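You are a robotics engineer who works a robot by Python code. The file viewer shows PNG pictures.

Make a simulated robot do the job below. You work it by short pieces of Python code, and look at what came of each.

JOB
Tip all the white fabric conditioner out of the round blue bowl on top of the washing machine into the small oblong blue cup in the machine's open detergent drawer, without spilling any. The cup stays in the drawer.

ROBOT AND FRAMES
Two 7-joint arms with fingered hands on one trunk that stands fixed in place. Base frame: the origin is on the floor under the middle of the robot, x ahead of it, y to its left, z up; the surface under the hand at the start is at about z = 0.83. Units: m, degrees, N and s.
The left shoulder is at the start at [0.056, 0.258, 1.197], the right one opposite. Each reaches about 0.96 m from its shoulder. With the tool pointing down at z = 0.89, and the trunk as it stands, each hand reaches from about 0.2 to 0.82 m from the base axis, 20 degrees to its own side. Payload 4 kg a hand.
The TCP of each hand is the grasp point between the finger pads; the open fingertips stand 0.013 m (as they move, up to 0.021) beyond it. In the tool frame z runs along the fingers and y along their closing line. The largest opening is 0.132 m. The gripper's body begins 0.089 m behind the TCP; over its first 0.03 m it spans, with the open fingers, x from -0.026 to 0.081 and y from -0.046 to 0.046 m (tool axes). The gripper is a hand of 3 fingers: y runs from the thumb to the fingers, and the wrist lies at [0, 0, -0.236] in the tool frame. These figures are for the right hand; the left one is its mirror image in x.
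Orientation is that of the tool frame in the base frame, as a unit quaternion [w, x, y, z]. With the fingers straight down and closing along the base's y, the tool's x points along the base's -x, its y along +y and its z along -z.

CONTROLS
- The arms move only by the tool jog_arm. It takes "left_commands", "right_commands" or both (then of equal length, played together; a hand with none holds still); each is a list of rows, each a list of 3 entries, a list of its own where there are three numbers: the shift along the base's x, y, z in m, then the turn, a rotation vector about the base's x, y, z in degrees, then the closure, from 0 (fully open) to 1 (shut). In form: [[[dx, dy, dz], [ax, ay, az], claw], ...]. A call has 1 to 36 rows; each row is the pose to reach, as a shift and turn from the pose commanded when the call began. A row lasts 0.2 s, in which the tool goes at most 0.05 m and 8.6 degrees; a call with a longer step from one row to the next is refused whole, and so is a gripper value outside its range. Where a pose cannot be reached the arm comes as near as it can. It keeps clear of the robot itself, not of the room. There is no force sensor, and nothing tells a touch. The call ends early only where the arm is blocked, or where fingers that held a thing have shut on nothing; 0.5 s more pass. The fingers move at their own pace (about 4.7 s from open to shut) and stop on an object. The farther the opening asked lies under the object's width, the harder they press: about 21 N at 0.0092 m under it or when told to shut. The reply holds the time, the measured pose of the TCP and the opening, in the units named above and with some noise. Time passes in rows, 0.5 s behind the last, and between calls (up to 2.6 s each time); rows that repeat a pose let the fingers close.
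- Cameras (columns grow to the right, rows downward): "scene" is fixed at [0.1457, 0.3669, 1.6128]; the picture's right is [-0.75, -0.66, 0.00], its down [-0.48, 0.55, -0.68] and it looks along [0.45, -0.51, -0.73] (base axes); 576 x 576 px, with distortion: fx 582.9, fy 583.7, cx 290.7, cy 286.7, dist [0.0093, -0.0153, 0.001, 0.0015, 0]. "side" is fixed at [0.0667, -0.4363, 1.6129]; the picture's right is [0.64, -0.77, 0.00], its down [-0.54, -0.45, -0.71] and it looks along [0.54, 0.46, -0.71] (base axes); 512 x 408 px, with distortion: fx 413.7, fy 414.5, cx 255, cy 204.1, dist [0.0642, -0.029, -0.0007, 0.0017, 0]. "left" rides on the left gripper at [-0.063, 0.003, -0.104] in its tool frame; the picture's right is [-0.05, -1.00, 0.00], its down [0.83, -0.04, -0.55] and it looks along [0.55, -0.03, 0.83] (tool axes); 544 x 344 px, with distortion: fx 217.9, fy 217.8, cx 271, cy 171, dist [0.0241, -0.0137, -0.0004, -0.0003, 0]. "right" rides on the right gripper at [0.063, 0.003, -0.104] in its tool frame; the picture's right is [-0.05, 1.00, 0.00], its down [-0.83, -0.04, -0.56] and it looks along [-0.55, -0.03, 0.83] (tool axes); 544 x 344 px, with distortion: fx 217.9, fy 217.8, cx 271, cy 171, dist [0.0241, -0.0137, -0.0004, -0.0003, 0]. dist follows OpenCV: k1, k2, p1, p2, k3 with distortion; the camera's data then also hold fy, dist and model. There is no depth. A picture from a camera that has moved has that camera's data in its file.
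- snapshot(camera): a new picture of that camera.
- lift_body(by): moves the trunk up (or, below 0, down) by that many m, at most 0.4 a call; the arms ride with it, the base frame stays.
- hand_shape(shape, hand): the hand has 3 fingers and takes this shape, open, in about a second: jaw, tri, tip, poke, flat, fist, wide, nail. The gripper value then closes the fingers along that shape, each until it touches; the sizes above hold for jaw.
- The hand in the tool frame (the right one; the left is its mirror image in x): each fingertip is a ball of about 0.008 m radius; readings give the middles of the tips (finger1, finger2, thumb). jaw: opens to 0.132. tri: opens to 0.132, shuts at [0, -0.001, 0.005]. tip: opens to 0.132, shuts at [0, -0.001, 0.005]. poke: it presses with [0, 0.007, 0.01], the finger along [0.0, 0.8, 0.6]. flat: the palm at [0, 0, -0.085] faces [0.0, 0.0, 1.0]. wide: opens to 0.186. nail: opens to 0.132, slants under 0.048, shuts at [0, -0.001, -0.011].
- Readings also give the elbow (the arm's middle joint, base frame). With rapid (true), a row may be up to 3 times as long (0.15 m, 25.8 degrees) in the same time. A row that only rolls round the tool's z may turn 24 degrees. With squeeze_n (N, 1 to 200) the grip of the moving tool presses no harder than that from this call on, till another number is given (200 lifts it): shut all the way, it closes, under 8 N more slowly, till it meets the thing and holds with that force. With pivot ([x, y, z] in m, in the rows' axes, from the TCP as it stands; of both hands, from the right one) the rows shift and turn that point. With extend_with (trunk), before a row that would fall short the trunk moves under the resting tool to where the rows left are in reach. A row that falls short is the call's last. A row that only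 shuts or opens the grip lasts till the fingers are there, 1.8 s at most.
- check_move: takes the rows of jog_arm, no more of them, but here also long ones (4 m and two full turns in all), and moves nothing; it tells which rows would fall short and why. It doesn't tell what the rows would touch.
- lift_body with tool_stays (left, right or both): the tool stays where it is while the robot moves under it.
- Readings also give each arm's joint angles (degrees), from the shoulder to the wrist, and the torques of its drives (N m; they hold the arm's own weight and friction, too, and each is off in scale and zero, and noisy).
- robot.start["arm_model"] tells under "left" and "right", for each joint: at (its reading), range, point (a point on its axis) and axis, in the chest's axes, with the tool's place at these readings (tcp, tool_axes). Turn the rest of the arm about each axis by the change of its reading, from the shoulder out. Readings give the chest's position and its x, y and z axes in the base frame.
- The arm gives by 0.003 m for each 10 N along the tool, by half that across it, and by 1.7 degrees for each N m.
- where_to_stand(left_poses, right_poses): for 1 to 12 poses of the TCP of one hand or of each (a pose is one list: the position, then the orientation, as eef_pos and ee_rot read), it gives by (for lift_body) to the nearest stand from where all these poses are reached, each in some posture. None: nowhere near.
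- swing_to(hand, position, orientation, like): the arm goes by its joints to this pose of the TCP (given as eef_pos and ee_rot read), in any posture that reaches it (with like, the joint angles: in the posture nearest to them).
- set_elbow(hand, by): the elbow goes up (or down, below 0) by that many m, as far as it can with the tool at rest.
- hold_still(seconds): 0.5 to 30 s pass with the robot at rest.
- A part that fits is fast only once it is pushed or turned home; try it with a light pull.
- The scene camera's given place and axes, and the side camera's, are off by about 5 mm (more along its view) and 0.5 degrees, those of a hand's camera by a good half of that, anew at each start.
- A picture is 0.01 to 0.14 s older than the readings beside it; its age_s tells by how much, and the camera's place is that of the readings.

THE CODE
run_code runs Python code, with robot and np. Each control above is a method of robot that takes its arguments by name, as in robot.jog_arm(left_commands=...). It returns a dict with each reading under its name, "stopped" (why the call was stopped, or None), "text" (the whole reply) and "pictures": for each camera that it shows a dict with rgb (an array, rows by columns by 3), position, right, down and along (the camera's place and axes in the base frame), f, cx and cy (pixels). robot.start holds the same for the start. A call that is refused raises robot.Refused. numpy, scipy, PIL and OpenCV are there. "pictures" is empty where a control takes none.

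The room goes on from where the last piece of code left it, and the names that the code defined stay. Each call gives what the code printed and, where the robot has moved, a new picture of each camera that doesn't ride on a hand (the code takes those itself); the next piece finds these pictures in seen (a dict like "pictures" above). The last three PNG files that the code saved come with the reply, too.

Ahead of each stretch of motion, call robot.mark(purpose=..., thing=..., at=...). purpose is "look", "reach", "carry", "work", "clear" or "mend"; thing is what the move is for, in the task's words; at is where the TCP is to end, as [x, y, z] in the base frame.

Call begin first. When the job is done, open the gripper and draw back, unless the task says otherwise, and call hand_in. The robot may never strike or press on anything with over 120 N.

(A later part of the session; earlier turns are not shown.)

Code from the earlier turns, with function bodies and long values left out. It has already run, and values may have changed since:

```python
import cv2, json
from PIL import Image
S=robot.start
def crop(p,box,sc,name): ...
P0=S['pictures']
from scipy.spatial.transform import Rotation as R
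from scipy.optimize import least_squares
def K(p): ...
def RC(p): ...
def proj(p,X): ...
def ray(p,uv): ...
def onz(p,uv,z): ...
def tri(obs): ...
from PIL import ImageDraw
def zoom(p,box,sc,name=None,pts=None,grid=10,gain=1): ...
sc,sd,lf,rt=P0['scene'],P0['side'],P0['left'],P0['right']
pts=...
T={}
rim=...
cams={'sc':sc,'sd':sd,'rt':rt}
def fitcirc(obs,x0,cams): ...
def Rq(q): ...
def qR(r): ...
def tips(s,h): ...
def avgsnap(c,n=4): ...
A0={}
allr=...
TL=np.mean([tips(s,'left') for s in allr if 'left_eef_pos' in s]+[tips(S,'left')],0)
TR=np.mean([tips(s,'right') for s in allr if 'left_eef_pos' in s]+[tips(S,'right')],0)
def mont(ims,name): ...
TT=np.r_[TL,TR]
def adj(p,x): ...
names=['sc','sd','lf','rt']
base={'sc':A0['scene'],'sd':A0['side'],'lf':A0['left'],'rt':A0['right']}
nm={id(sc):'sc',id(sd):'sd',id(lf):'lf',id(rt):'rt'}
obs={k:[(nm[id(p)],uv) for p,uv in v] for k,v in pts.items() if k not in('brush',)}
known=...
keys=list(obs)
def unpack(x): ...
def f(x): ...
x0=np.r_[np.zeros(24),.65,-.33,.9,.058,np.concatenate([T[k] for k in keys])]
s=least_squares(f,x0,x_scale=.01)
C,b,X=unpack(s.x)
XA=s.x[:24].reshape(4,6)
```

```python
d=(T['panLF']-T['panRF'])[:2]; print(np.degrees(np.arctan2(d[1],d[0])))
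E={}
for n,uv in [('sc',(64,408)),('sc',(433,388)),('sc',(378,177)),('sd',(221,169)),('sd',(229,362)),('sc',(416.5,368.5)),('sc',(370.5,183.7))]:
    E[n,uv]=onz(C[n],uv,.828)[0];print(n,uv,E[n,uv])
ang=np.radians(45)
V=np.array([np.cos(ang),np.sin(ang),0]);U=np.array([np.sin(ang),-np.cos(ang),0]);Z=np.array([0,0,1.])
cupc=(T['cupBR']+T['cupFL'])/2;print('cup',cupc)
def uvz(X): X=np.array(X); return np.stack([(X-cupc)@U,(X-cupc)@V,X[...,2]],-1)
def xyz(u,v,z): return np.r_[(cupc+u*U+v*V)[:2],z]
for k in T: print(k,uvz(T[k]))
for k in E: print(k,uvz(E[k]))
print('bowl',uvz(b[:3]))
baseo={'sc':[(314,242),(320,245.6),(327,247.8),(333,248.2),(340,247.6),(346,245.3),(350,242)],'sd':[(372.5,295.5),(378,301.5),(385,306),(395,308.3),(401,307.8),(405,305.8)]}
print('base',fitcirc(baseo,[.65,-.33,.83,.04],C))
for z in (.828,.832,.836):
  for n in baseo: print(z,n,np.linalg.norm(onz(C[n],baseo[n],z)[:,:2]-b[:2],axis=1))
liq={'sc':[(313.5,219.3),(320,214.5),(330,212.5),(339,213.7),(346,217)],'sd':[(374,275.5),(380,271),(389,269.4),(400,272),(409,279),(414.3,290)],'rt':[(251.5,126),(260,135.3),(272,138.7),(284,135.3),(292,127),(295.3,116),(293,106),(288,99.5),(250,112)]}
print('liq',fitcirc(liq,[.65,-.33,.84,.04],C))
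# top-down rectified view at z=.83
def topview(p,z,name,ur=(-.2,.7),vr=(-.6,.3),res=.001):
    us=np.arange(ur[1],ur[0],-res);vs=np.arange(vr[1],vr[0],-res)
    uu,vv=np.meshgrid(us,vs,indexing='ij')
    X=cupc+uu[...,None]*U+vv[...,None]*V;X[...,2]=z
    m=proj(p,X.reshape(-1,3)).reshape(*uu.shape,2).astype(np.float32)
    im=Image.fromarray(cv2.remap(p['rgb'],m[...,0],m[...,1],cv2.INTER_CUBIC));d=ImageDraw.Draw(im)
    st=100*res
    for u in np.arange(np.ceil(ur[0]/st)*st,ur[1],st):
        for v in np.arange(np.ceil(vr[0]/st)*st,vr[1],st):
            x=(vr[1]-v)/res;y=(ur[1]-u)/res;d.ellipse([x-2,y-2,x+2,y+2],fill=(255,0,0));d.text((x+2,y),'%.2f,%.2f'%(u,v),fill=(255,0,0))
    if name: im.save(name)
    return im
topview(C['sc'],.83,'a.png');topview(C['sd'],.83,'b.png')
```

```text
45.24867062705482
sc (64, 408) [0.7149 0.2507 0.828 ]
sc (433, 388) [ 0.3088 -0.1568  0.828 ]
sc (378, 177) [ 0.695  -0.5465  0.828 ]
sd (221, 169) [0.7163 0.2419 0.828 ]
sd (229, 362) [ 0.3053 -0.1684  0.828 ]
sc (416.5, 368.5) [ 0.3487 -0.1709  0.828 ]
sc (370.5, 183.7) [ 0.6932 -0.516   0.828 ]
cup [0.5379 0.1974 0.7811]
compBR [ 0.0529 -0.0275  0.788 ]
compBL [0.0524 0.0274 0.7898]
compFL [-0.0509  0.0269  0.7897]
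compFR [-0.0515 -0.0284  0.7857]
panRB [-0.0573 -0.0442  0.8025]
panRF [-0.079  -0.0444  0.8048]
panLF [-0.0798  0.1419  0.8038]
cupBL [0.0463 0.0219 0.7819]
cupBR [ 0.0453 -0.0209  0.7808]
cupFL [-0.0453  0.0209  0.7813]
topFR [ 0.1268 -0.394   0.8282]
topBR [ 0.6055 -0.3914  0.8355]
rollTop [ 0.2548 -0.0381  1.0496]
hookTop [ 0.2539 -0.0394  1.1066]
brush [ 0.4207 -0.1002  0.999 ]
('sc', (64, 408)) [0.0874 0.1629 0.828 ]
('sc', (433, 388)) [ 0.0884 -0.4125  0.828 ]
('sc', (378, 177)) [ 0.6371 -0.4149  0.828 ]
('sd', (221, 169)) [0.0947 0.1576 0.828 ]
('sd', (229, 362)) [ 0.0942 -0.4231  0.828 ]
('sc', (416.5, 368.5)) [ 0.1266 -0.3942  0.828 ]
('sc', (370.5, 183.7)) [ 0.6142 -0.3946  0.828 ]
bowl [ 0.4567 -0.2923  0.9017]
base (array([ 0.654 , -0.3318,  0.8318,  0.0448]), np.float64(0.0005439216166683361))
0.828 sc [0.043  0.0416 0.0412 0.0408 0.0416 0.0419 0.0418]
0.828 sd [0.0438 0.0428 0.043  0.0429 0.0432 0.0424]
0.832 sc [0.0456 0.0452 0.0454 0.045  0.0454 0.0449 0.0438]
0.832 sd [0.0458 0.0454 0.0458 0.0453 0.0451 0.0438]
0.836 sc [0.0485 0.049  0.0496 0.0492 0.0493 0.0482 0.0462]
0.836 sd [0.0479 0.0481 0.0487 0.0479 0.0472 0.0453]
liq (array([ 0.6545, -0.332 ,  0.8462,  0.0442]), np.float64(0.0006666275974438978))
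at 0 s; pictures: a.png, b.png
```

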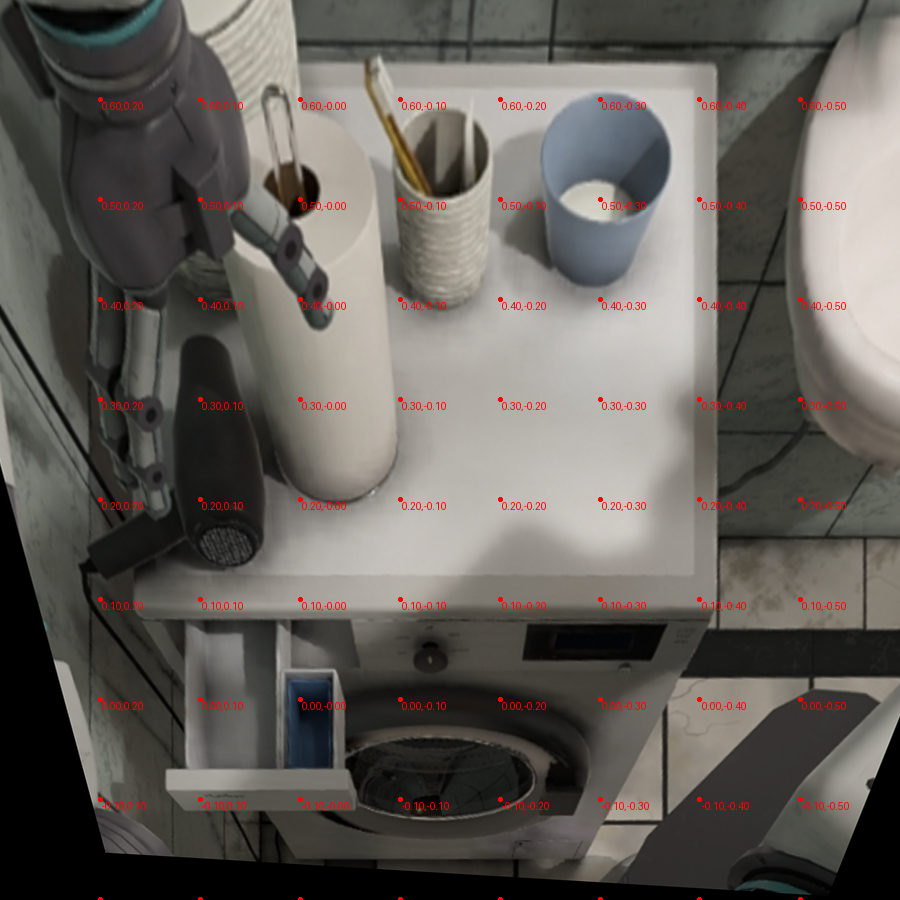

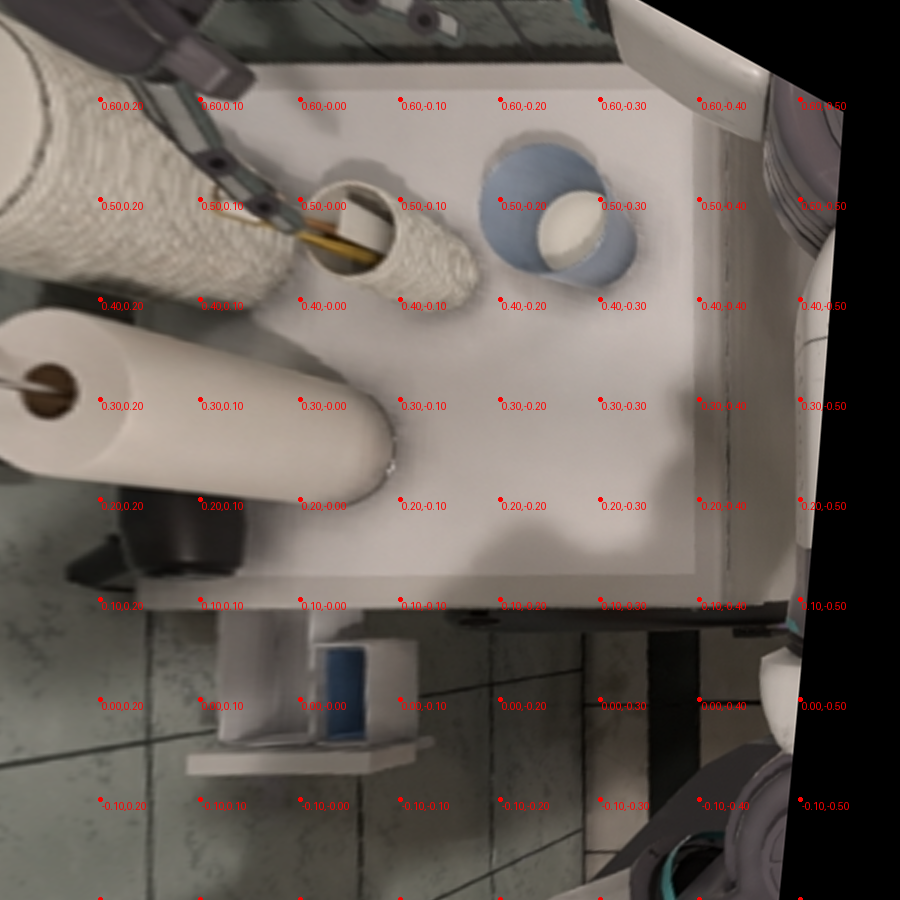

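```python
LC={'position':np.array([-0.063,0.003,-0.104]),'f':217.9,'fy':217.8,'cx':271,'cy':171,'dist':lf['dist']}
RL=Rq(S['left_ee_rot'])
for k in ('right','down','along'): LC[k]=RL.inv().apply(lf[k])
print(RL.inv().apply(lf['position']-np.array(S['left_eef_pos'])),LC)
def onx(p,uv,x):
    d=ray(p,uv); t=(x-p['position'][0])/d[:,0]
    return p['position']+d*t[:,None]
for xx in (-.009,-.011): 
    print('thumb',onx(LC,[(410,165.5),(421,203),(385,330)],xx))
    print('finger',onx(LC,[(116,132),(93,169.5),(122,310)],xx-.012))
for nme,o in {'Lthumb dist':[(C['sc'],(192,255.5)),(C['sd'],(199.5,115.3))],'Lthumb mid':[(C['sc'],(179.3,241.5)),(C['sd'],(192.5,99.3))]}.items():
    X,e=tri(o);print(nme,RL.inv().apply(X-np.array(S['left_eef_pos'])),e)
zoom(A0['side'],(120,0,240,140),7,'a.png',gain=1.4)
zoom(A0['side'],(340,20,512,250),4,'b.png',gain=1.2,grid=20)
zoom(A0['scene'],(0,30,230,420),3,'c.png',gain=1.3,grid=20)
```

```text
[-0.0635  0.0028 -0.1057] {'position': array([-0.063,  0.003, -0.104]), 'f': 217.9, 'fy': 217.8, 'cx': 271, 'cy': 171, 'dist': array([ 0.0241, -0.0137, -0.0004, -0.0003,  0.    ]), 'right': array([-0.0511, -0.9987, -0.0016]), 'down': array([ 0.8305, -0.0416, -0.5556]), 'along': array([ 0.5548, -0.0298,  0.8315])}
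thumb [[-0.009  -0.0682 -0.0131]
 [-0.009  -0.0575 -0.0409]
 [-0.009  -0.0246 -0.0835]]
finger [[-0.021   0.0675 -0.0158]
 [-0.021   0.0583 -0.0445]
 [-0.021   0.0264 -0.0858]]
thumb [[-0.011  -0.0656 -0.0165]
 [-0.011  -0.0552 -0.0432]
 [-0.011  -0.0236 -0.0843]]
finger [[-0.023   0.0644 -0.02  ]
 [-0.023   0.0557 -0.0473]
 [-0.023   0.0252 -0.0867]]
Lthumb dist [ 0.0091 -0.0706 -0.0165] [array([0.1, 0.2]), array([ 0.1, -0.1])]
Lthumb mid [ 0.0102 -0.057  -0.0472] [array([0.3, 0.6]), array([ 0.2, -0.3])]
at 0 s; pictures: a.png, b.png, c.png
```

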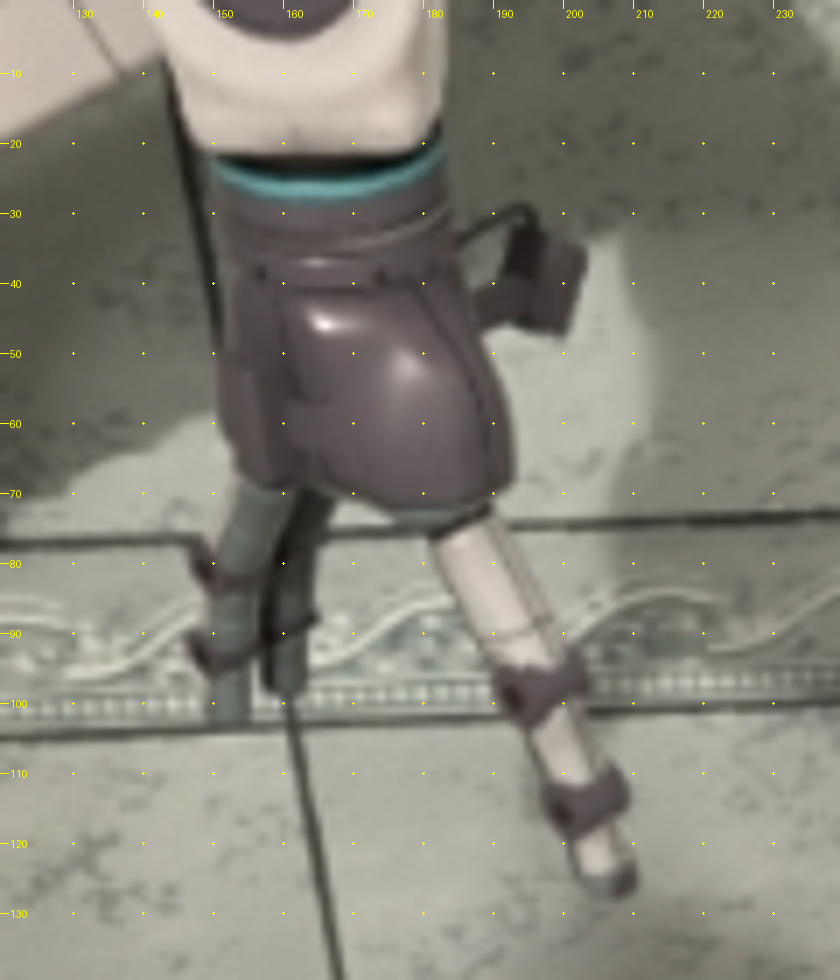

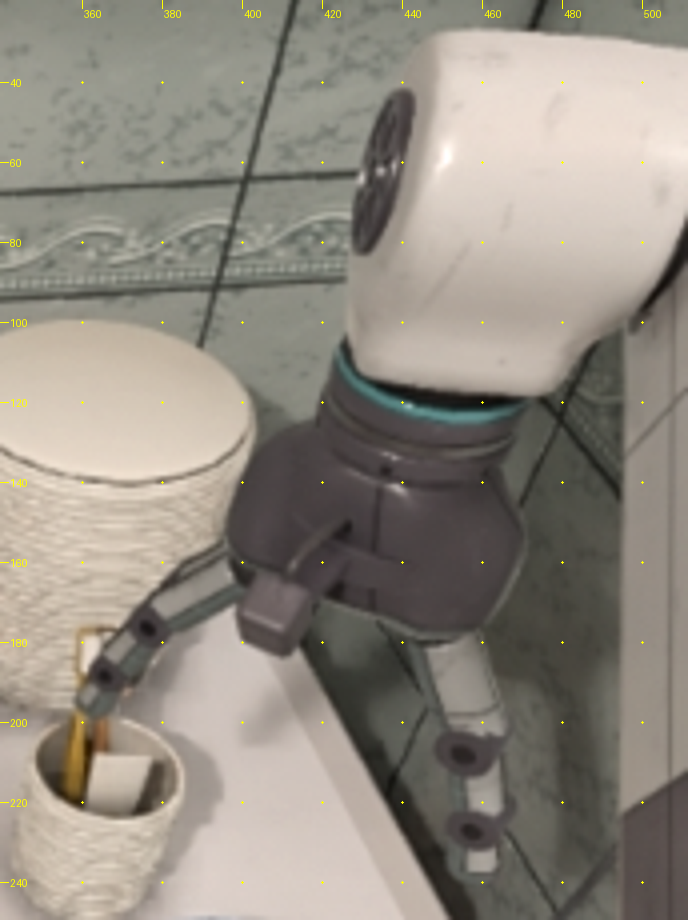

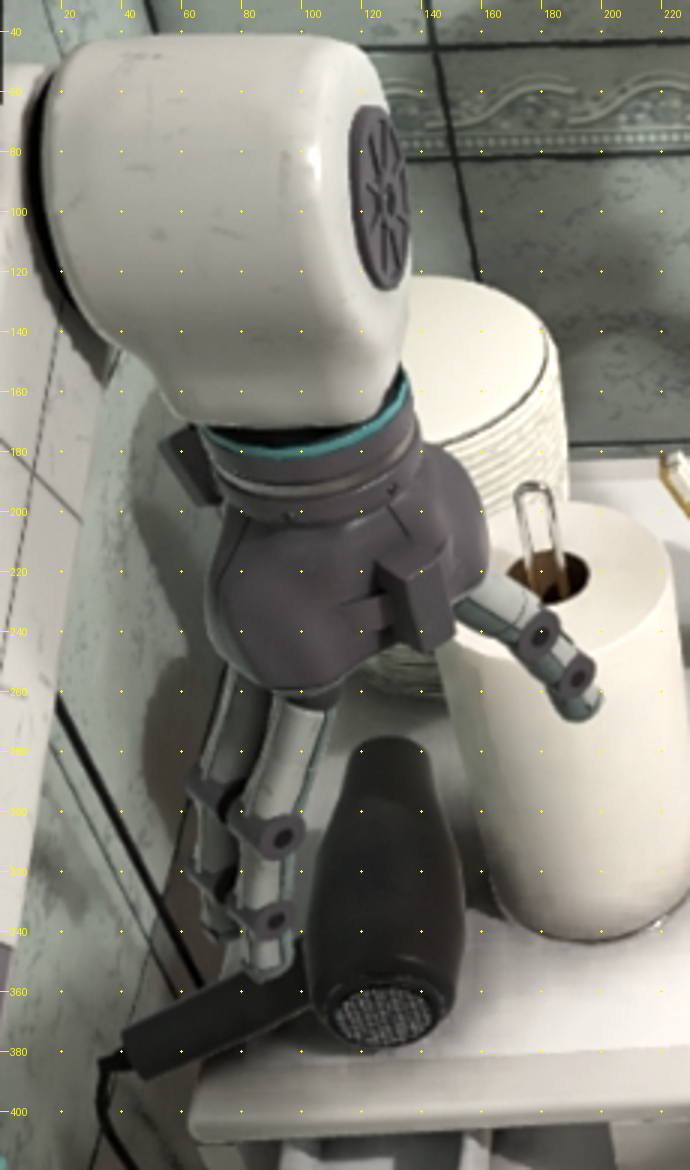

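```python
print('wall foot',uvz(onz(C['sd'],[(110,309),(200,302)],0)),uvz(onz(C['lf'],[(170,64),(140,103)],0)))
M=np.array([U,V,Z]).T   # machine axes -> base
def Rtool(hdeg,s):
    # hdeg: heading from +u toward +v ; s: slant down
    h=np.cos(np.radians(hdeg))*U+np.sin(np.radians(hdeg))*V; s=np.radians(s)
    z=np.cos(s)*h-np.sin(s)*Z; y=np.cross(Z,h); x=np.cross(y,z)
    return R.from_matrix(np.array([x,y,z]).T)
def handsph(tipy=.0745):
    k=(.0745-tipy)/.0165
    J=np.array([[.028,-.092],[.058-.005*k,-.045+.003*k],[.070-.011*k,-.016+.004*k],[tipy,.005+.005*k]])
    o=[]
    for x,sg in((.012,1),(-.012,1),(0,-1)):
        for i in range(3):
            for t in np.linspace(0,1,5): 
                p=J[i]*(1-t)+J[i+1]*t;o.append([x,sg*p[0],p[1],.012 if i<2 else .012-.003*t])
    for y in(-.025,0,.025):
        for z in(-.105,-.125):o.append([0,y,z,.033])
    o.append([-.066,.003,-.112,.024])
    for z,r in((-.15,.04),(-.18,.048),(-.21,.055),(-.236,.07)):o.append([0,0,z,r])
    return np.array(o)
def sbox(P,lo,hi):
    lo,hi=np.array(lo),np.array(hi);q=np.abs(P-(lo+hi)/2)-(hi-lo)/2
    return np.linalg.norm(np.maximum(q,0),axis=-1)+np.minimum(q.max(-1),0)
def scyl(P,u,v,r,z0,z1):
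    q=np.stack([np.hypot(P[:,0]-u,P[:,1]-v)-r,np.abs(P[:,2]-(z0+z1)/2)-(z1-z0)/2],-1)
    return np.linalg.norm(np.maximum(q,0),axis=-1)+np.minimum(q.max(-1),0)
OB={'machine':lambda P:sbox(P,(.085,-.42,0),(.64,.165,.83)),
'knob':lambda P:sbox(P,(.06,-.15,.74),(.09,-.10,.80)),
'comp':lambda P:sbox(P,(-.056,-.030,.73),(.055,.03,.790)),
'main':lambda P:sbox(P,(-.056,.028,.73),(.09,.13,.790)),
'panel':lambda P:sbox(P,(-.080,-.045,.73),(-.057,.143,.805)),
'roll':lambda P:scyl(P,.255,-.038,.06,.83,1.05),'hook':lambda P:scyl(P,.255,-.038,.012,.83,1.11),
'tcup':lambda P:scyl(P,.43,-.145,.044,.83,.94),'brush':lambda P:scyl(P,.43,-.125,.04,.83,1.0),
'dryer':lambda P:sbox(P,(.10,.035,.83),(.34,.2,.92)),
'wall':lambda P:.245-P[:,1],
'rhand':lambda P:scyl(P,.393,-.349,.087,1.133,1.45)}
def clear(poses,sph):
    o={k:(9,0) for k in OB}
    for i,(p,r) in enumerate(poses):
        P=uvz(p+r.apply(sph[:,:3]))
        for k,fn in OB.items():
            d=(fn(P)-sph[:,3]).min()
            if d<o[k][0]:o[k]=(round(float(d),4),i)
    return {k:v for k,v in o.items() if v[0]<.12}
# toothbrush cup rim
print('tcup',uvz(fitcirc({'sc':[(234,208),(245,196.5),(258,194),(272,197),(280,208),(272,219),(257,222),(242,219)],'sd':[(347,211),(354,201),(365,198.5),(378,203),(386,214),(380,224),(367,226),(354,221)],'rt':[(320,172),(328,155),(345,151),(362,157),(369,172),(360,187),(342,193),(327,187)]},[.74,-.2,.93,.04],C)[0][:3]))
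cmd=[np.array([0.5392,0.1683,1.146]),Rq([0,0,1,0])]
def rows(poses,g,c=None):
    c=c or cmd
    g=np.broadcast_to(g,len(poses))
    return [[[float(a) for a in p-c[0]],[float(a) for a in (r*c[1].inv()).as_rotvec(degrees=True)],float(gg)] for (p,r),gg in zip(poses,g)]
def steps(poses,c=None):
    ps=[c or cmd]+list(poses)
    return max(np.linalg.norm(a[0]-b_[0]) for a,b_ in zip(ps,ps[1:])),max(np.degrees((a[1]*b_[1].inv()).magnitude()) for a,b_ in zip(ps,ps[1:]))
bowl0=np.array([b[0],b[1],b[2]])
for hd in (0,-8,-15):
  for s_ in (20,):
    Rg=Rtool(hd,s_);pg=np.r_[bowl0[:2],.861]-Rg.apply([0,0,.004])
    print(hd,s_,pg,robot.check_move(left_commands=rows([(xyz(.12,-.22,1.05),Rtool(hd+15,45)),(pg-Rg.apply([0,0,.1]),Rg),(pg,Rg)],0))['text'])
    print(clear([(pg-Rg.apply([0,0,t]),Rg) for t in np.linspace(.1,0,11)],handsph()))
```

```text
wall foot [[-0.4335  0.2391  0.    ]
 [-0.0427  0.2383  0.    ]] [[-0.4363  0.2476  0.    ]
 [-0.7359  0.246   0.    ]]
tcup [ 0.4244 -0.1472  0.9301]
0 20 [ 0.6515 -0.3295  0.8624] left hand would fall short: row 2, 3 (row 2: joint 5 at its end (1 is at the shoulder); short by 0.044 m and 5.0 degrees; another posture of the arm reaches the last pose; with extend_with the robot looks for a place from which the rows are in reach)
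left fingertips at the last pose, as now bent (base frame): [[0.709, -0.283, 0.873], [0.703, -0.277, 0.851], [0.6, -0.384, 0.863]]
{'machine': (0.0104, 10), 'tcup': (0.0198, 7), 'brush': (0.0438, 7), 'rhand': (0.1191, 0)}
-8 20 [ 0.6519 -0.3292  0.8624] every row is in reach
left fingertips at the last pose, as now bent (base frame): [[0.715, -0.291, 0.873], [0.71, -0.284, 0.851], [0.593, -0.377, 0.863]]
{'machine': (0.0104, 10), 'roll': (0.0937, 9), 'tcup': (0.0147, 5), 'brush': (0.0384, 4)}
-15 20 [ 0.6523 -0.3289  0.8624] every row is in reach
left fingertips at the last pose, as now bent (base frame): [[0.72, -0.299, 0.873], [0.716, -0.292, 0.851], [0.588, -0.369, 0.863]]
{'machine': (0.0104, 10), 'roll': (0.0634, 6), 'hook': (0.1114, 6), 'tcup': (0.0079, 3), 'brush': (0.0312, 3)}
at 0 s; pictures: scene, side
```

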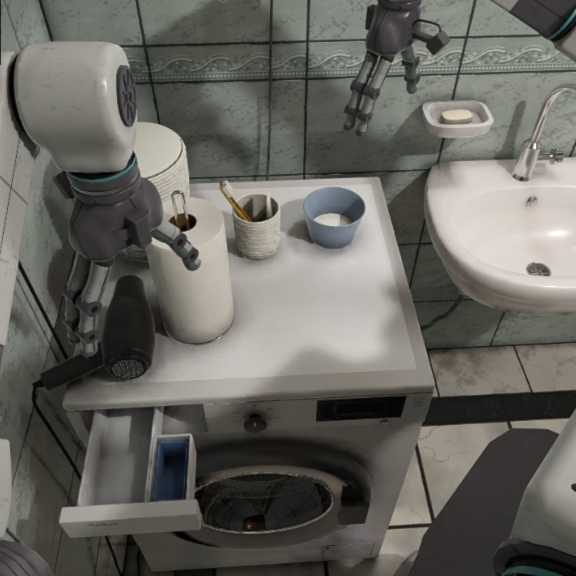

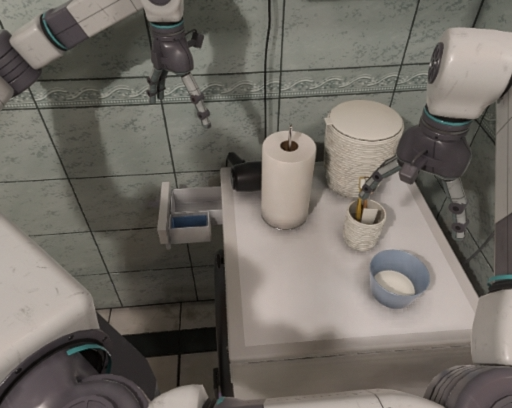

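```python
AM=S['arm_model'];CP=np.array(S['chest position']);CA=np.array(S['chest axes']).T
def rotm(a,t):
    Kx=np.array([[0,-a[2],a[1]],[a[2],0,-a[0]],[-a[1],a[0],0]]);return np.eye(3)+np.sin(t)*Kx+(1-np.cos(t))*Kx@Kx
def fk(q,h='left',dz=0):
    m=AM[h];Rm=np.eye(3);t=np.zeros(3);Ps=[];As=[]
    for i in range(7):
        a=np.array(m['axis'][i]);a/=np.linalg.norm(a);p=np.array(m['point'][i])
        Ps.append(Rm@p+t);As.append(Rm@a)
        Ri=rotm(a,np.radians(q[i]-m['at'][i]));t=t+Rm@(p-Ri@p);Rm=Rm@Ri
    o=CP+[0,0,dz]
    return CA@(Rm@np.array(m['tcp'])+t)+o,CA@Rm@np.array(m['tool_axes']).T,np.array(Ps)@CA.T+o,np.array(As)@CA.T
def ik(q,p,r,h='left',dz=0,it=30):
    q=np.array(q,float);rg=np.array(AM[h]['range'])
    for _ in range(it):
        P,Rm,Ps,As=fk(q,h,dz)
        e=np.r_[p-P,.2*(r*R.from_matrix(Rm).inv()).as_rotvec()]
        if np.linalg.norm(e)<1e-4:break
        J=np.r_[np.cross(As,P-Ps).T,.2*As.T]
        w=np.ones(7)
        for k in range(3):
            dq=np.degrees(w*(J.T@np.linalg.solve((J*w)@J.T+1e-5*np.eye(6),e)))
            bad=((q+dq<rg[:,0])&(dq<0))|((q+dq>rg[:,1])&(dq>0))
            if not bad.any():break
            w[bad]=0
        dq*=min(1,10/max(1e-9,np.abs(dq).max()));q=q+dq
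    return q,np.linalg.norm(e),Ps[3]
from scipy.spatial.transform import Slerp
def lin(a,b_,n):
    sl=Slerp([0,1],R.concatenate([a[1],b_[1]]))
    return [(a[0]*(1-t)+b_[0]*t,sl(t)) for t in np.arange(1,n+1)/n]
def track(q,poses,h='left',dz=0,every=1,pr=True):
    for i,(p,r) in enumerate(poses):
        q,e,el=ik(q,p,r,h,dz)
        if pr and (i%every==every-1 or i==len(poses)-1):print(i,np.round(q),round(e,4),'elbow',uvz(el).round(3))
    return q
RB=.0588
def pourpose(G,th,lip,pdeg,yaw):
    # G: tool pose relative to bowl rim centre (base axes, as at pickup). yaw: turn about z before tilting
    p=np.cos(np.radians(pdeg))*U+np.sin(np.radians(pdeg))*V
    Rt=R.from_rotvec(np.cross(Z,p)*np.radians(th));Ry=R.from_rotvec(Z*np.radians(yaw))
    c=lip-Rt.apply(p*RB)
    return c+(Rt*Ry).apply(G[0]),Rt*Ry*G[1]
q0=np.array(S['left_joint angles'])
for hd,s_ in ((0,20),(-8,20),(0,32)):
    print('---',hd,s_)
    Rg=Rtool(hd,s_);pg=np.r_[bowl0[:2],.861]-Rg.apply([0,0,.004])
    w1=(xyz(.12,-.22,1.05),Rtool(hd+15,50));pre=(pg-Rg.apply([0,0,.1]),Rg)
    q=track(q0,lin(cmd,w1,12)+lin(w1,pre,12)+lin(pre,(pg,Rg),4),every=4)
    G=(pg-bowl0,Rg);yaw=55-hd
    up=pourpose(G,0,xyz(.01,-.03,.93),90,yaw)
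    q=track(q,lin((pg+[0,0,.03],Rg),up,16),every=4)
    q=track(q,[pourpose(G,th,xyz(.01,-.008,np.interp(th,[0,55],[.9,.803])),90,yaw) for th in range(5,111,5)],every=4)
```

```text
--- 0 20
3 [ 97.  38. -66. 101. -95. 103. -38.] 0.0 elbow [-0.312  0.035  1.207]
7 [  94.   35.  -68.  113. -106.   92.  -35.] 0.0 elbow [-0.297  0.032  1.191]
11 [  92.   30.  -73.  121. -122.   83.  -31.] 0.0 elbow [-0.268  0.022  1.174]
15 [  86.   23.  -80.  114. -139.   70.  -31.] 0.0 elbow [-0.234  0.002  1.137]
19 [  80.   16.  -84.  103. -155.   55.  -29.] 0.0 elbow [-0.201 -0.029  1.096]
23 [  31.   -8.  -41.   84. -164.   36.  -96.] 0.0065 elbow [-0.231 -0.238  0.899]
27 [  42.  -22.  -35.   51. -164.   21. -103.] 0.0 elbow [-0.146 -0.261  0.957]
3 [  18.  -15.  -26.   86. -164.   30. -113.] 0.0321 elbow [-0.254 -0.312  0.882]
7 [  -4.  -15.  -18.  106. -164.   27. -122.] 0.0441 elbow [-0.341 -0.394  0.873]
11 [ -20.  -15.  -12.  121. -164.   21. -123.] 0.0476 elbow [-0.407 -0.455  0.896]
15 [ -33.  -15.   -5.  132. -164.   16. -118.] 0.0487 elbow [-0.454 -0.496  0.929]
3 [ -24.  -15.    2.  133. -164.   44. -101.] 0.047 elbow [-0.427 -0.464  0.903]
7 [  14.   38.  -27.  131. -164.   78.  -22.] 0.0 elbow [-0.482 -0.119  0.925]
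11 [  15.   37.  -19.  122. -139.   77.  -25.] 0.0 elbow [-0.479 -0.113  0.928]
15 [  19.   35.  -13.  110. -118.   83.  -29.] 0.0 elbow [-0.46  -0.106  0.926]
19 [  23.   31.   -9.   95. -103.   90.  -32.] 0.0 elbow [-0.43  -0.101  0.923]
21 [ 26.  29.  -8.  87. -96.  94. -32.] 0.0 elbow [-0.413 -0.098  0.923]
--- -8 20
3 [ 97.  38. -66. 101. -95. 102. -41.] 0.0 elbow [-0.315  0.036  1.205]
7 [  93.   37.  -67.  113. -105.   90.  -42.] 0.0 elbow [-0.305  0.034  1.184]
11 [  89.   33.  -71.  121. -119.   79.  -42.] 0.0 elbow [-0.286  0.027  1.162]
15 [  82.   27.  -77.  114. -134.   63.  -44.] 0.0 elbow [-0.257  0.009  1.121]
19 [  76.   19.  -80.  101. -147.   46.  -45.] 0.0 elbow [-0.225 -0.021  1.079]
23 [  70.    9.  -82.   81. -159.   26.  -46.] 0.0 elbow [-0.186 -0.068  1.041]
27 [  76.  -11.  -91.   47. -149.   10.  -47.] 0.0 elbow [-0.102 -0.15   1.074]
3 [  26.   -9.  -32.   85. -163.   36. -100.] 0.0226 elbow [-0.243 -0.258  0.89 ]
7 [  20.    5.  -30.  105. -163.   48.  -89.] 0.0589 elbow [-0.324 -0.218  0.872]
11 [   0.    5.  -14.  123. -163.   50.  -89.] 0.0801 elbow [-0.41  -0.293  0.858]
15 [  -7.    5.   -2.  130. -163.   54.  -89.] 0.1065 elbow [-0.445 -0.318  0.863]
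3 [ -18.    5.    0.  133. -163.   50.  -84.] 0.0585 elbow [-0.49  -0.362  0.88 ]
7 [  38.   52.  -52.  130. -157.   74.   -2.] 0.0 elbow [-0.469 -0.026  1.01 ]
11 [  38.   56.  -47.  120. -130.   63.   -8.] 0.0 elbow [-0.488 -0.021  1.028]
15 [  38.   57.  -42.  109. -101.   61.  -21.] 0.0 elbow [-0.493 -0.019  1.034]
19 [ 37.  54. -39.  95. -80.  68. -31.] 0.0 elbow [-0.48  -0.024  1.019]
21 [ 37.  51. -38.  87. -72.  73. -34.] 0.0 elbow [-0.466 -0.027  1.008]
--- 0 32
3 [ 97.  38. -66. 101. -95. 103. -38.] 0.0 elbow [-0.312  0.035  1.207]
7 [  94.   35.  -68.  113. -106.   92.  -35.] 0.0 elbow [-0.297  0.032  1.191]
11 [  92.   30.  -73.  121. -122.   83.  -31.] 0.0 elbow [-0.268  0.022  1.174]
15 [  88.   22.  -79.  111. -133.   72.  -34.] 0.0 elbow [-0.224 -0.001  1.145]
19 [  83.   13.  -82.   97. -142.   59.  -38.] 0.0 elbow [-0.183 -0.035  1.116]
23 [  79.    2.  -85.   79. -148.   44.  -42.] 0.0 elbow [-0.141 -0.083  1.091]
27 [  77.  -15.  -87.   45. -140.   28.  -55.] 0.0001 elbow [-0.089 -0.169  1.085]
3 [  77.    5.  -86.   84. -161.   55.  -26.] 0.0 elbow [-0.157 -0.074  1.077]
7 [  86.   16.  -97.  105. -163.   72.   -3.] 0.0 elbow [-0.198 -0.022  1.123]
11 [  88.   26. -101.  121. -164.   88.    9.] 0.0 elbow [-0.25   0.01   1.137]
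15 [  90.   37. -107.  133. -164.   99.   19.] 0.0 elbow [-0.312  0.032  1.151]
3 [  89.   48. -104.  129. -151.   76.   19.] 0.0 elbow [-0.376  0.04   1.152]
7 [  89.   56. -101.  122. -130.   56.   10.] 0.0 elbow [-0.423  0.039  1.159]
11 [  87.   62. -101.  111.  -99.   43.  -13.] 0.0 elbow [-0.454  0.033  1.156]
15 [ 80.  63. -97. 101. -65.  46. -39.] 0.0 elbow [-0.468  0.027  1.14 ]
19 [ 74.  60. -93.  88. -41.  59. -53.] 0.0 elbow [-0.456  0.025  1.116]
21 [ 71.  57. -91.  80. -32.  66. -56.] 0.0 elbow [-0.442  0.024  1.101]
at 0 s; pictures: none, as the robot has not moved
```

```python
def bowlpts(G):
    a=np.linspace(0,2*np.pi,72,endpoint=False);o=[]
    for dz in np.linspace(0,.0717,15):
        r=RB-.213*dz;o+=list(np.c_[r*np.cos(a),r*np.sin(a),-dz+0*a])
    o=G[1].inv().apply(np.array(o)-G[0]);return np.c_[o,np.zeros(len(o))]
HS=handsph(.059)
def lipz(th): return np.interp(th,[0,20,40,52,65,78,110],[.895,.865,.825,.806,.801,.797,.797])
for s_ in (25,30):
  hd=-3
  Rg=Rtool(hd,s_);pg=np.r_[bowl0[:2],.863]-Rg.apply([0,0,.003]);G=(pg-bowl0,Rg);BP=bowlpts(G)
  for psi in (30,40,50,60):
    for u0 in (0.005,.012):
        ps=[pourpose(G,th,xyz(u0,-.008,lipz(th)),90,90-psi-hd) for th in range(0,111,5)]
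        c=clear(ps,HS);cb=clear(ps,BP)
        print(s_,psi,u0,'hand',{k:v for k,v in c.items() if v[0]<.04},'bowl',{k:v for k,v in cb.items() if v[0]<.02})
```

```text
25 30 0.005 hand {'machine': (0.0215, 10), 'knob': (0.0376, 10), 'comp': (0.0106, 11), 'panel': (0.0032, 11)} bowl {'knob': (0.0128, 10), 'comp': (0.0051, 11), 'panel': (0.0197, 11)}
25 30 0.012 hand {'machine': (0.0158, 10), 'knob': (0.0376, 10), 'comp': (0.0106, 11), 'panel': (0.0089, 11)} bowl {'machine': (0.0178, 22), 'knob': (0.0068, 10), 'comp': (0.0051, 11)}
25 40 0.005 hand {'machine': (0.0291, 8), 'comp': (0.0036, 11), 'panel': (0.0025, 11)} bowl {'knob': (0.0128, 10), 'comp': (0.0051, 11), 'panel': (0.0197, 11)}
25 40 0.012 hand {'machine': (0.0237, 8), 'comp': (0.0036, 11), 'panel': (0.0082, 11)} bowl {'machine': (0.0178, 22), 'knob': (0.0068, 10), 'comp': (0.0051, 11)}
25 50 0.005 hand {'machine': (0.0352, 0), 'comp': (-0.0019, 10), 'panel': (0.002, 8)} bowl {'knob': (0.0128, 10), 'comp': (0.0051, 11), 'panel': (0.0197, 11)}
25 50 0.012 hand {'machine': (0.0294, 0), 'comp': (-0.0019, 10), 'panel': (0.0061, 10)} bowl {'machine': (0.0178, 22), 'knob': (0.0068, 10), 'comp': (0.0051, 11)}
25 60 0.005 hand {'comp': (-0.0059, 10), 'main': (0.0394, 22), 'panel': (-0.0022, 10)} bowl {'knob': (0.0128, 10), 'comp': (0.0051, 11), 'panel': (0.0197, 11)}
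25 60 0.012 hand {'machine': (0.0359, 0), 'comp': (-0.0059, 10), 'main': (0.0394, 22), 'panel': (0.0007, 11)} bowl {'machine': (0.0178, 22), 'knob': (0.0068, 10), 'comp': (0.0051, 11)}
30 30 0.005 hand {'machine': (0.0215, 10), 'knob': (0.0373, 8), 'comp': (0.0103, 11), 'panel': (0.0032, 11), 'wall': (0.0257, 22)} bowl {'knob': (0.0128, 10), 'comp': (0.0051, 11), 'panel': (0.0197, 11)}
30 30 0.012 hand {'machine': (0.0158, 10), 'knob': (0.0373, 8), 'comp': (0.0103, 11), 'panel': (0.0089, 11), 'wall': (0.0257, 22)} bowl {'machine': (0.0178, 22), 'knob': (0.0068, 10), 'comp': (0.0051, 11)}
30 40 0.005 hand {'machine': (0.0291, 8), 'comp': (0.0035, 11), 'panel': (0.0029, 11), 'wall': (0.0328, 22)} bowl {'knob': (0.0128, 10), 'comp': (0.0051, 11), 'panel': (0.0197, 11)}
30 40 0.012 hand {'machine': (0.0237, 8), 'comp': (0.0035, 11), 'panel': (0.0088, 11), 'wall': (0.0328, 22)} bowl {'machine': (0.0178, 22), 'knob': (0.0068, 10), 'comp': (0.0051, 11)}
30 50 0.005 hand {'machine': (0.0351, 0), 'comp': (-0.002, 10), 'panel': (0.0011, 11)} bowl {'knob': (0.0128, 10), 'comp': (0.0051, 11), 'panel': (0.0197, 11)}
30 50 0.012 hand {'machine': (0.0293, 0), 'comp': (-0.002, 10), 'panel': (0.005, 11)} bowl {'machine': (0.0178, 22), 'knob': (0.0068, 10), 'comp': (0.0051, 11)}
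30 60 0.005 hand {'comp': (-0.0056, 10), 'main': (0.0361, 22), 'panel': (-0.0036, 11)} bowl {'knob': (0.0128, 10), 'comp': (0.0051, 11), 'panel': (0.0197, 11)}
30 60 0.012 hand {'machine': (0.0358, 0), 'comp': (-0.0056, 10), 'main': (0.0361, 22), 'panel': (0.0003, 11)} bowl {'machine': (0.0178, 22), 'knob': (0.0068, 10), 'comp': (0.0051, 11)}
at 0 s; pictures: none, as the robot has not moved
```

```python
X,e=tri([(C['sc'],(255,424)),(C['lf'],(321,88))]);print('knob?',uvz(X),e)
def onu(p,uv,u):
    d=ray(p,uv);t=(u-uvz(p['position'])[0])/(d@U);return uvz(p['position']+d*t[:,None])
print(onu(C['sc'],[(255,424),(255,414)],.07),onu(C['sc'],[(255,414),(244,422)],.09))
g_=np.mgrid[-.058:.058:.001,-.058:.058:.001,-.0685:0:.0005].reshape(3,-1).T+[.0005,.0005,.00025]
g_=g_[np.hypot(g_[:,0],g_[:,1])<.0563+.215*g_[:,2]]
print('V',(g_[:,2]<.8462-.9017).sum()*5e-4)
def cap(th,h=0):
    t=np.radians(th);return ((-(g_[:,0]-.0563)*np.sin(t)+g_[:,2]*np.cos(t))<h).sum()*5e-4
print([(th,round(cap(th),1),round(cap(th,.002),1)) for th in range(44,82,3)])
from scipy.interpolate import CubicSpline,PchipInterpolator
def ease(t): return t*t*(3-2*t)
def bez(Pts,t):
    Pts=[np.array(p,float) for p in Pts]
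    while len(Pts)>1:Pts=[a*(1-t)+b_*t for a,b_ in zip(Pts,Pts[1:])]
    return Pts[0]
hd,s_,psi=-4,27,37
Rg=Rtool(hd,s_);pg=np.r_[bowl0[:2],.863]-Rg.apply([0,0,.003]);G=(pg-bowl0,Rg);BP=bowlpts(G)
pre=pg-Rg.apply([0,0,.095])
sl=Slerp([0,1],R.concatenate([cmd[1],Rg]))
n=20
reach=[(bez([cmd[0],xyz(.08,-.19,1.11),pre-Rg.apply([0,0,.16])-.015*V,pre],ease(t)),sl(ease(t))) for t in np.arange(1,n+1)/n]
print(steps(reach),clear(reach,handsph()))
appr=lin((pre,Rg),(pg,Rg),6);print(clear(appr,handsph()))
q=track(q0,reach+appr,every=3)
yawP=90-psi-hd
def bowlpose(G,c,th,yaw):
    Rt=R.from_rotvec(-U*np.radians(th))*R.from_rotvec(Z*np.radians(yaw));return c+Rt.apply(G[0]),Rt*G[1]
def cfromlip(lip,th): return lip-R.from_rotvec(-U*np.radians(th)).apply(V*RB)
cE=cfromlip(xyz(.012,-.010,.835),40);print(uvz(cE))
def carry(G,n,c0):
    o=[]
    for t in np.arange(1,n+1)/n:
        s=ease(t)
        c=bez([c0,c0+[0,0,.03]-.03*U,xyz(.12,-.28,.97),xyz(.015,-.13,.95),cE],s)
        o.append(bowlpose(G,c,40*ease(np.clip((t-.5)/.5,0,1)),yawP*ease(np.clip((t-.3)/.7,0,1))))
    return o
car=carry(G,32,bowl0+[0,0,.035])
print(clear(car,HS),clear(car,BP))
q=track(q,car,every=3)
pour=[pourpose(G,th,xyz(.012,-.008,lipz(th)+.003),90,yawP) for th in range(45,106,5)]
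q=track(q,pour,every=3)
al=reach[3::2]+appr[2::3]+car[3::2]+pour[::2]
print(len(al),robot.check_move(left_commands=rows(al,0))['text'])
```

```text
knob? [ 0.0718 -0.1275  0.7736] [array([-0.7,  0.5]), array([0.6, 0.2])]
[[ 0.07   -0.1287  0.7783]
 [ 0.07   -0.1301  0.8091]] [[ 0.09   -0.129   0.7751]
 [ 0.09   -0.1097  0.7515]]
V 75.46000000000001
[(44, np.float64(125.4), np.float64(140.9)), (47, np.float64(105.0), np.float64(119.5)), (50, np.float64(87.0), np.float64(100.3)), (53, np.float64(70.9), np.float64(83.2)), (56, np.float64(56.8), np.float64(68.0)), (59, np.float64(44.3), np.float64(54.6)), (62, np.float64(33.4), np.float64(42.6)), (65, np.float64(23.9), np.float64(32.2)), (68, np.float64(15.7), np.float64(23.0)), (71, np.float64(9.0), np.float64(15.2)), (74, np.float64(3.8), np.float64(8.6)), (77, np.float64(0.4), np.float64(3.8)), (80, np.float64(0.0), np.float64(0.8))]
(np.float64(0.04036580717912551), np.float64(5.8478519295609015)) {'machine': (0.0555, 19), 'roll': (0.075, 10), 'tcup': (0.0284, 19), 'brush': (0.0496, 19), 'rhand': (0.0766, 14)}
{'machine': (0.0124, 5), 'roll': (0.1096, 5), 'tcup': (0.0176, 2), 'brush': (0.0415, 2), 'rhand': (0.1004, 0)}
2 [100.  37. -66.  91. -90. 111. -39.] 0.0 elbow [-0.31   0.034  1.219]
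5 [ 97.  34. -66. 101. -95. 102. -34.] 0.0 elbow [-0.291  0.03   1.204]
8 [  93.   27.  -71.  107. -109.   88.  -32.] 0.0 elbow [-0.249  0.015  1.179]
11 [  87.   18.  -78.  104. -128.   71.  -33.] 0.0 elbow [-0.206 -0.012  1.143]
14 [  82.   11.  -84.   94. -143.   53.  -37.] 0.0 elbow [-0.177 -0.043  1.107]
17 [  79.    6.  -86.   82. -150.   38.  -41.] 0.0 elbow [-0.158 -0.068  1.087]
20 [  78.    2.  -87.   75. -151.   33.  -42.] 0.0 elbow [-0.144 -0.084  1.083]
23 [  78.   -6.  -89.   59. -147.   26.  -46.] 0.0 elbow [-0.114 -0.123  1.085]
25 [  79.  -13.  -93.   46. -139.   19.  -52.] 0.0001 elbow [-0.092 -0.158  1.09 ]
[ 0.012  -0.055   0.8728]
{'machine': (0.0288, 31), 'knob': (0.0516, 31), 'comp': (0.0232, 31), 'main': (0.0662, 31), 'panel': (0.0176, 31), 'roll': (0.0808, 15), 'tcup': (0.03, 4), 'brush': (0.054, 4), 'rhand': (0.0782, 2)} {'machine': (0.0176, 22), 'knob': (0.0144, 31), 'comp': (0.0232, 31), 'main': (0.0589, 31), 'panel': (0.0361, 31), 'roll': (0.0871, 16), 'tcup': (0.0438, 6), 'brush': (0.0668, 6), 'dryer': (0.0745, 31)}
2 [  82.  -10.  -91.   52. -138.   23.  -51.] 0.0001 elbow [-0.096 -0.14   1.106]
5 [  82.   -6.  -90.   61. -143.   27.  -47.] 0.0 elbow [-0.11  -0.118  1.104]
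8 [  81.    3.  -88.   76. -149.   34.  -41.] 0.0 elbow [-0.143 -0.078  1.097]
11 [  78.   15.  -86.   96. -156.   42.  -35.] 0.0 elbow [-0.2   -0.034  1.084]
14 [  89.   26.  -99.  115. -162.   52.  -14.] 0.0106 elbow [-0.264  0.005  1.097]
17 [ 137.  -12. -139.  128. -162.   62.   63.] 0.0053 elbow [-0.131 -0.17   1.388]
20 [ 136.   -6. -144.  135. -164.   67.   73.] 0.0 elbow [-0.146 -0.138  1.383]
23 [ 134.    6. -146.  136. -162.   61.   75.] 0.0 elbow [-0.19  -0.082  1.376]
26 [ 133.   18. -146.  132. -154.   49.   70.] 0.0 elbow [-0.244 -0.034  1.363]
29 [ 132.   23. -147.  127. -145.   40.   63.] 0.0 elbow [-0.271 -0.017  1.354]
31 [ 132.   24. -147.  126. -142.   38.   61.] 0.0 elbow [-0.275 -0.015  1.353]
2 [ 128.   39. -147.  118. -119.   21.   30.] 0.0 elbow [-0.348  0.021  1.312]
5 [ 117.   55. -140.  110.  -70.   22.  -28.] 0.0 elbow [-0.427  0.037  1.242]
8 [ 103.   62. -127.  103.  -46.   33.  -50.] 0.0 elbow [-0.456  0.035  1.195]
11 [  94.   61. -121.   94.  -28.   46.  -61.] 0.0 elbow [-0.453  0.035  1.17 ]
12 [  92.   60. -119.   91.  -23.   50.  -63.] 0.0 elbow [-0.448  0.035  1.163]
33 left hand would fall short: row 18, 19, 20 (row 18: joint 5 at its end (1 is at the shoulder); short by 0.027 m and 2.0 degrees; another posture of the arm reaches the last pose; with extend_with the robot looks for a place from which the rows are in reach)
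left fingertips at the last pose, as now bent (base frame): [[0.483, 0.204, 0.817], [0.465, 0.196, 0.831], [0.575, 0.133, 0.911]]
at 0 s; pictures: scene, side
```

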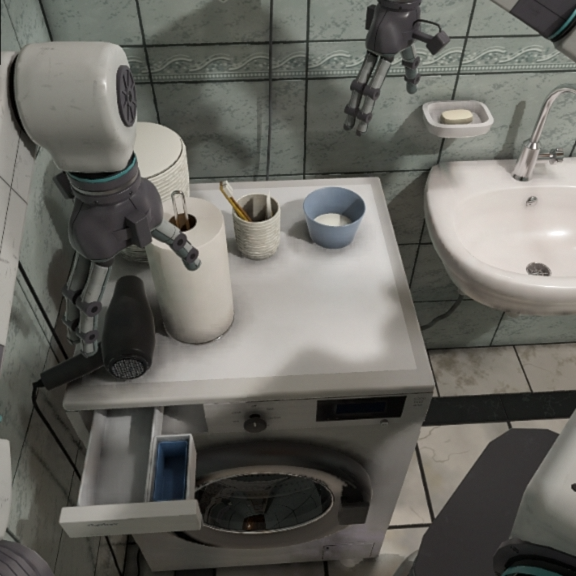

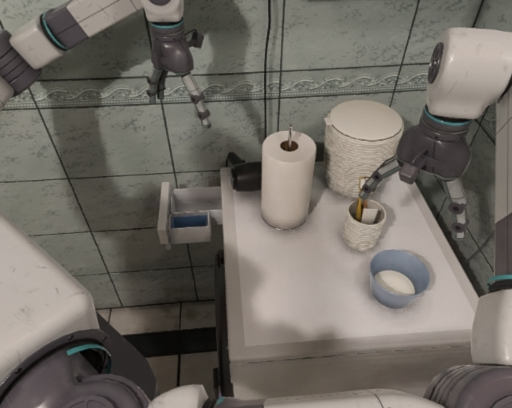

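```python
def setup(hd,s_,psi,zg=.864,zc=.004):
    Rg=Rtool(hd,s_);pg=np.r_[bowl0[:2],zg]-Rg.apply([0,0,zc]);G=(pg-bowl0,Rg)
    pre=pg-Rg.apply([0,0,.095]);sl=Slerp([0,1],R.concatenate([cmd[1],Rg]));n=20
    reach=[(bez([cmd[0],xyz(.08,-.19,1.11),pre-Rg.apply([0,0,.14])-.015*V-.015*Z,pre],ease(t)),sl(ease(t))) for t in np.arange(1,n+1)/n]
    return G,reach,lin((pre,Rg),(pg,Rg),6),90-psi-hd
def carry(G,n,c0,yawP,t0=.45,thE=40):
    o=[];RE=R.from_rotvec(-U*np.radians(thE))*R.from_rotvec(Z*np.radians(yawP))
    for t in np.arange(1,n+1)/n:
        s=ease(t)
        c=bez([c0,c0+[0,0,.04]-.03*U,xyz(.15,-.28,1.0),xyz(.015,-.12,.98),cE],s)
        Rt=R.from_rotvec(RE.as_rotvec()*ease(np.clip((t-t0)/(1-t0),0,1)))
        o.append((c+Rt.apply(G[0]),Rt*G[1]))
    return o
for hd,s_,psi in ((-4,27,40),(-4,33,40),(-4,38,42),(-4,43,45)):
    G,reach,appr,yawP=setup(hd,s_,psi)
    car=carry(G,32,bowl0+[0,0,.035],yawP)
    pour=[pourpose(G,th,xyz(.012,-.008,lipz(th)+.003),90,yawP) for th in range(45,106,5)]
    print('----',hd,s_,psi)
    q=track(q0,reach+appr,pr=False);q=track(q,car,every=4);q=track(q,pour,every=6)
    al=reach[3::4]+appr[2::3]+car[3::2]+pour[::2]
    print(len(al),robot.check_move(left_commands=rows(al,0))['text'].split('\n')[0]);print(clear(pour,HS))
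```

```text
---- -4 27 40
3 [  82.   -9.  -91.   55. -139.   25.  -50.] 0.0 elbow [-0.099 -0.133  1.107]
7 [  82.   -1.  -88.   70. -146.   32.  -44.] 0.0 elbow [-0.128 -0.093  1.105]
11 [  81.   15.  -87.   95. -152.   40.  -37.] 0.0 elbow [-0.195 -0.031  1.1  ]
15 [  79.   35.  -86.  118. -154.   43.  -34.] 0.0 elbow [-0.305  0.02   1.103]
19 [  74.   54.  -84.  132. -154.   46.  -25.] 0.0 elbow [-0.418  0.03   1.11 ]
23 [  70.   63.  -82.  135. -149.   51.  -12.] 0.0 elbow [-0.473  0.021  1.117]
27 [  68.   62.  -80.  130. -144.   56.   -1.] 0.0 elbow [-0.471  0.02   1.109]
31 [  67.   60.  -79.  126. -141.   59.    4.] 0.0 elbow [-0.461  0.02   1.102]
5 [ 65.  66. -79. 110. -92.  43. -26.] 0.0 elbow [-0.491  0.014  1.111]
11 [ 57.  62. -73.  91. -51.  55. -50.] 0.0 elbow [-0.481  0.008  1.083]
12 [ 56.  60. -72.  88. -47.  59. -52.] 0.0 elbow [-0.475  0.007  1.076]
29 every row is in reach
{'machine': (0.0277, 0), 'knob': (0.0482, 0), 'comp': (0.0059, 2), 'main': (0.0514, 12), 'panel': (0.0098, 2), 'dryer': (0.056, 12), 'wall': (0.0566, 12)}
---- -4 33 40
3 [  81.  -11.  -86.   51. -129.   30.  -64.] 0.0001 elbow [-0.095 -0.142  1.104]
7 [  82.   -2.  -86.   67. -135.   36.  -54.] 0.0 elbow [-0.121 -0.1    1.108]
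11 [  82.   13.  -86.   92. -142.   44.  -45.] 0.0 elbow [-0.186 -0.035  1.108]
15 [  81.   33.  -86.  115. -144.   47.  -40.] 0.0 elbow [-0.293  0.019  1.112]
19 [  77.   52.  -84.  130. -142.   48.  -32.] 0.0 elbow [-0.407  0.033  1.118]
23 [  73.   62.  -82.  131. -138.   51.  -20.] 0.0 elbow [-0.467  0.025  1.124]
27 [  71.   62.  -81.  126. -132.   55.   -8.] 0.0 elbow [-0.469  0.022  1.118]
31 [  70.   61.  -80.  123. -130.   57.   -4.] 0.0 elbow [-0.461  0.023  1.111]
5 [ 65.  64. -79. 105. -82.  46. -35.] 0.0 elbow [-0.484  0.015  1.107]
11 [ 57.  59. -73.  86. -47.  61. -55.] 0.0 elbow [-0.467  0.009  1.074]
12 [ 56.  57. -73.  82. -42.  65. -56.] 0.0 elbow [-0.46   0.008  1.067]
29 every row is in reach
{'machine': (0.0276, 0), 'knob': (0.048, 0), 'comp': (0.0054, 2), 'main': (0.0492, 12), 'panel': (0.0091, 2), 'dryer': (0.0548, 12), 'wall': (0.0381, 12)}
---- -4 38 42
3 [  80.  -13.  -83.   47. -124.   36.  -72.] 0.0 elbow [-0.09  -0.153  1.104]
7 [  82.   -4.  -84.   64. -129.   41.  -62.] 0.0 elbow [-0.115 -0.108  1.109]
11 [  83.   11.  -85.   89. -135.   47.  -51.] 0.0 elbow [-0.178 -0.04   1.112]
15 [  82.   32.  -85.  113. -136.   50.  -46.] 0.0 elbow [-0.283  0.018  1.116]
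19 [  78.   51.  -83.  127. -134.   51.  -37.] 0.0 elbow [-0.398  0.034  1.122]
23 [  75.   62.  -82.  128. -128.   50.  -27.] 0.0 elbow [-0.463  0.026  1.128]
27 [  72.   63.  -81.  123. -123.   52.  -17.] 0.0 elbow [-0.471  0.023  1.122]
31 [  71.   62.  -81.  120. -121.   53.  -12.] 0.0 elbow [-0.465  0.023  1.116]
5 [ 64.  63. -79. 102. -73.  48. -45.] 0.0 elbow [-0.481  0.014  1.102]
11 [ 57.  57. -73.  82. -42.  66. -60.] 0.0 elbow [-0.457  0.008  1.066]
12 [ 56.  55. -73.  78. -38.  69. -61.] 0.0 elbow [-0.449  0.006  1.058]
29 every row is in reach
{'machine': (0.0294, 0), 'knob': (0.0491, 0), 'comp': (0.004, 2), 'main': (0.0456, 12), 'panel': (0.0074, 2), 'dryer': (0.0549, 12), 'wall': (0.0251, 12)}
---- -4 43 45
3 [  81.  -16.  -80.   43. -121.   41.  -77.] 0.0 elbow [-0.082 -0.167  1.109]
7 [  82.   -6.  -82.   60. -124.   45.  -67.] 0.0 elbow [-0.107 -0.118  1.112]
11 [  84.   10.  -84.   86. -129.   51.  -56.] 0.0 elbow [-0.168 -0.047  1.117]
15 [  83.   30.  -84.  110. -130.   54.  -50.] 0.0 elbow [-0.272  0.015  1.121]
19 [  80.   50.  -83.  124. -126.   53.  -43.] 0.0 elbow [-0.389  0.035  1.125]
23 [  75.   62.  -82.  125. -119.   50.  -36.] 0.0 elbow [-0.46   0.027  1.129]
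27 [  72.   63.  -82.  119. -113.   50.  -27.] 0.0 elbow [-0.472  0.023  1.124]
31 [  71.   62.  -82.  116. -111.   50.  -23.] 0.0 elbow [-0.469  0.023  1.118]
5 [ 62.  62. -78.  98. -66.  50. -55.] 0.0 elbow [-0.477  0.013  1.095]
11 [ 56.  55. -74.  78. -37.  70. -66.] 0.0 elbow [-0.447  0.006  1.056]
12 [ 55.  53. -73.  74. -34.  74. -67.] 0.0 elbow [-0.438  0.004  1.049]
29 every row is in reach
{'machine': (0.032, 0), 'knob': (0.0507, 0), 'comp': (0.0023, 1), 'main': (0.0407, 12), 'panel': (0.0057, 2), 'dryer': (0.0556, 12), 'wall': (0.014, 12)}
at 0 s; pictures: scene, side
```

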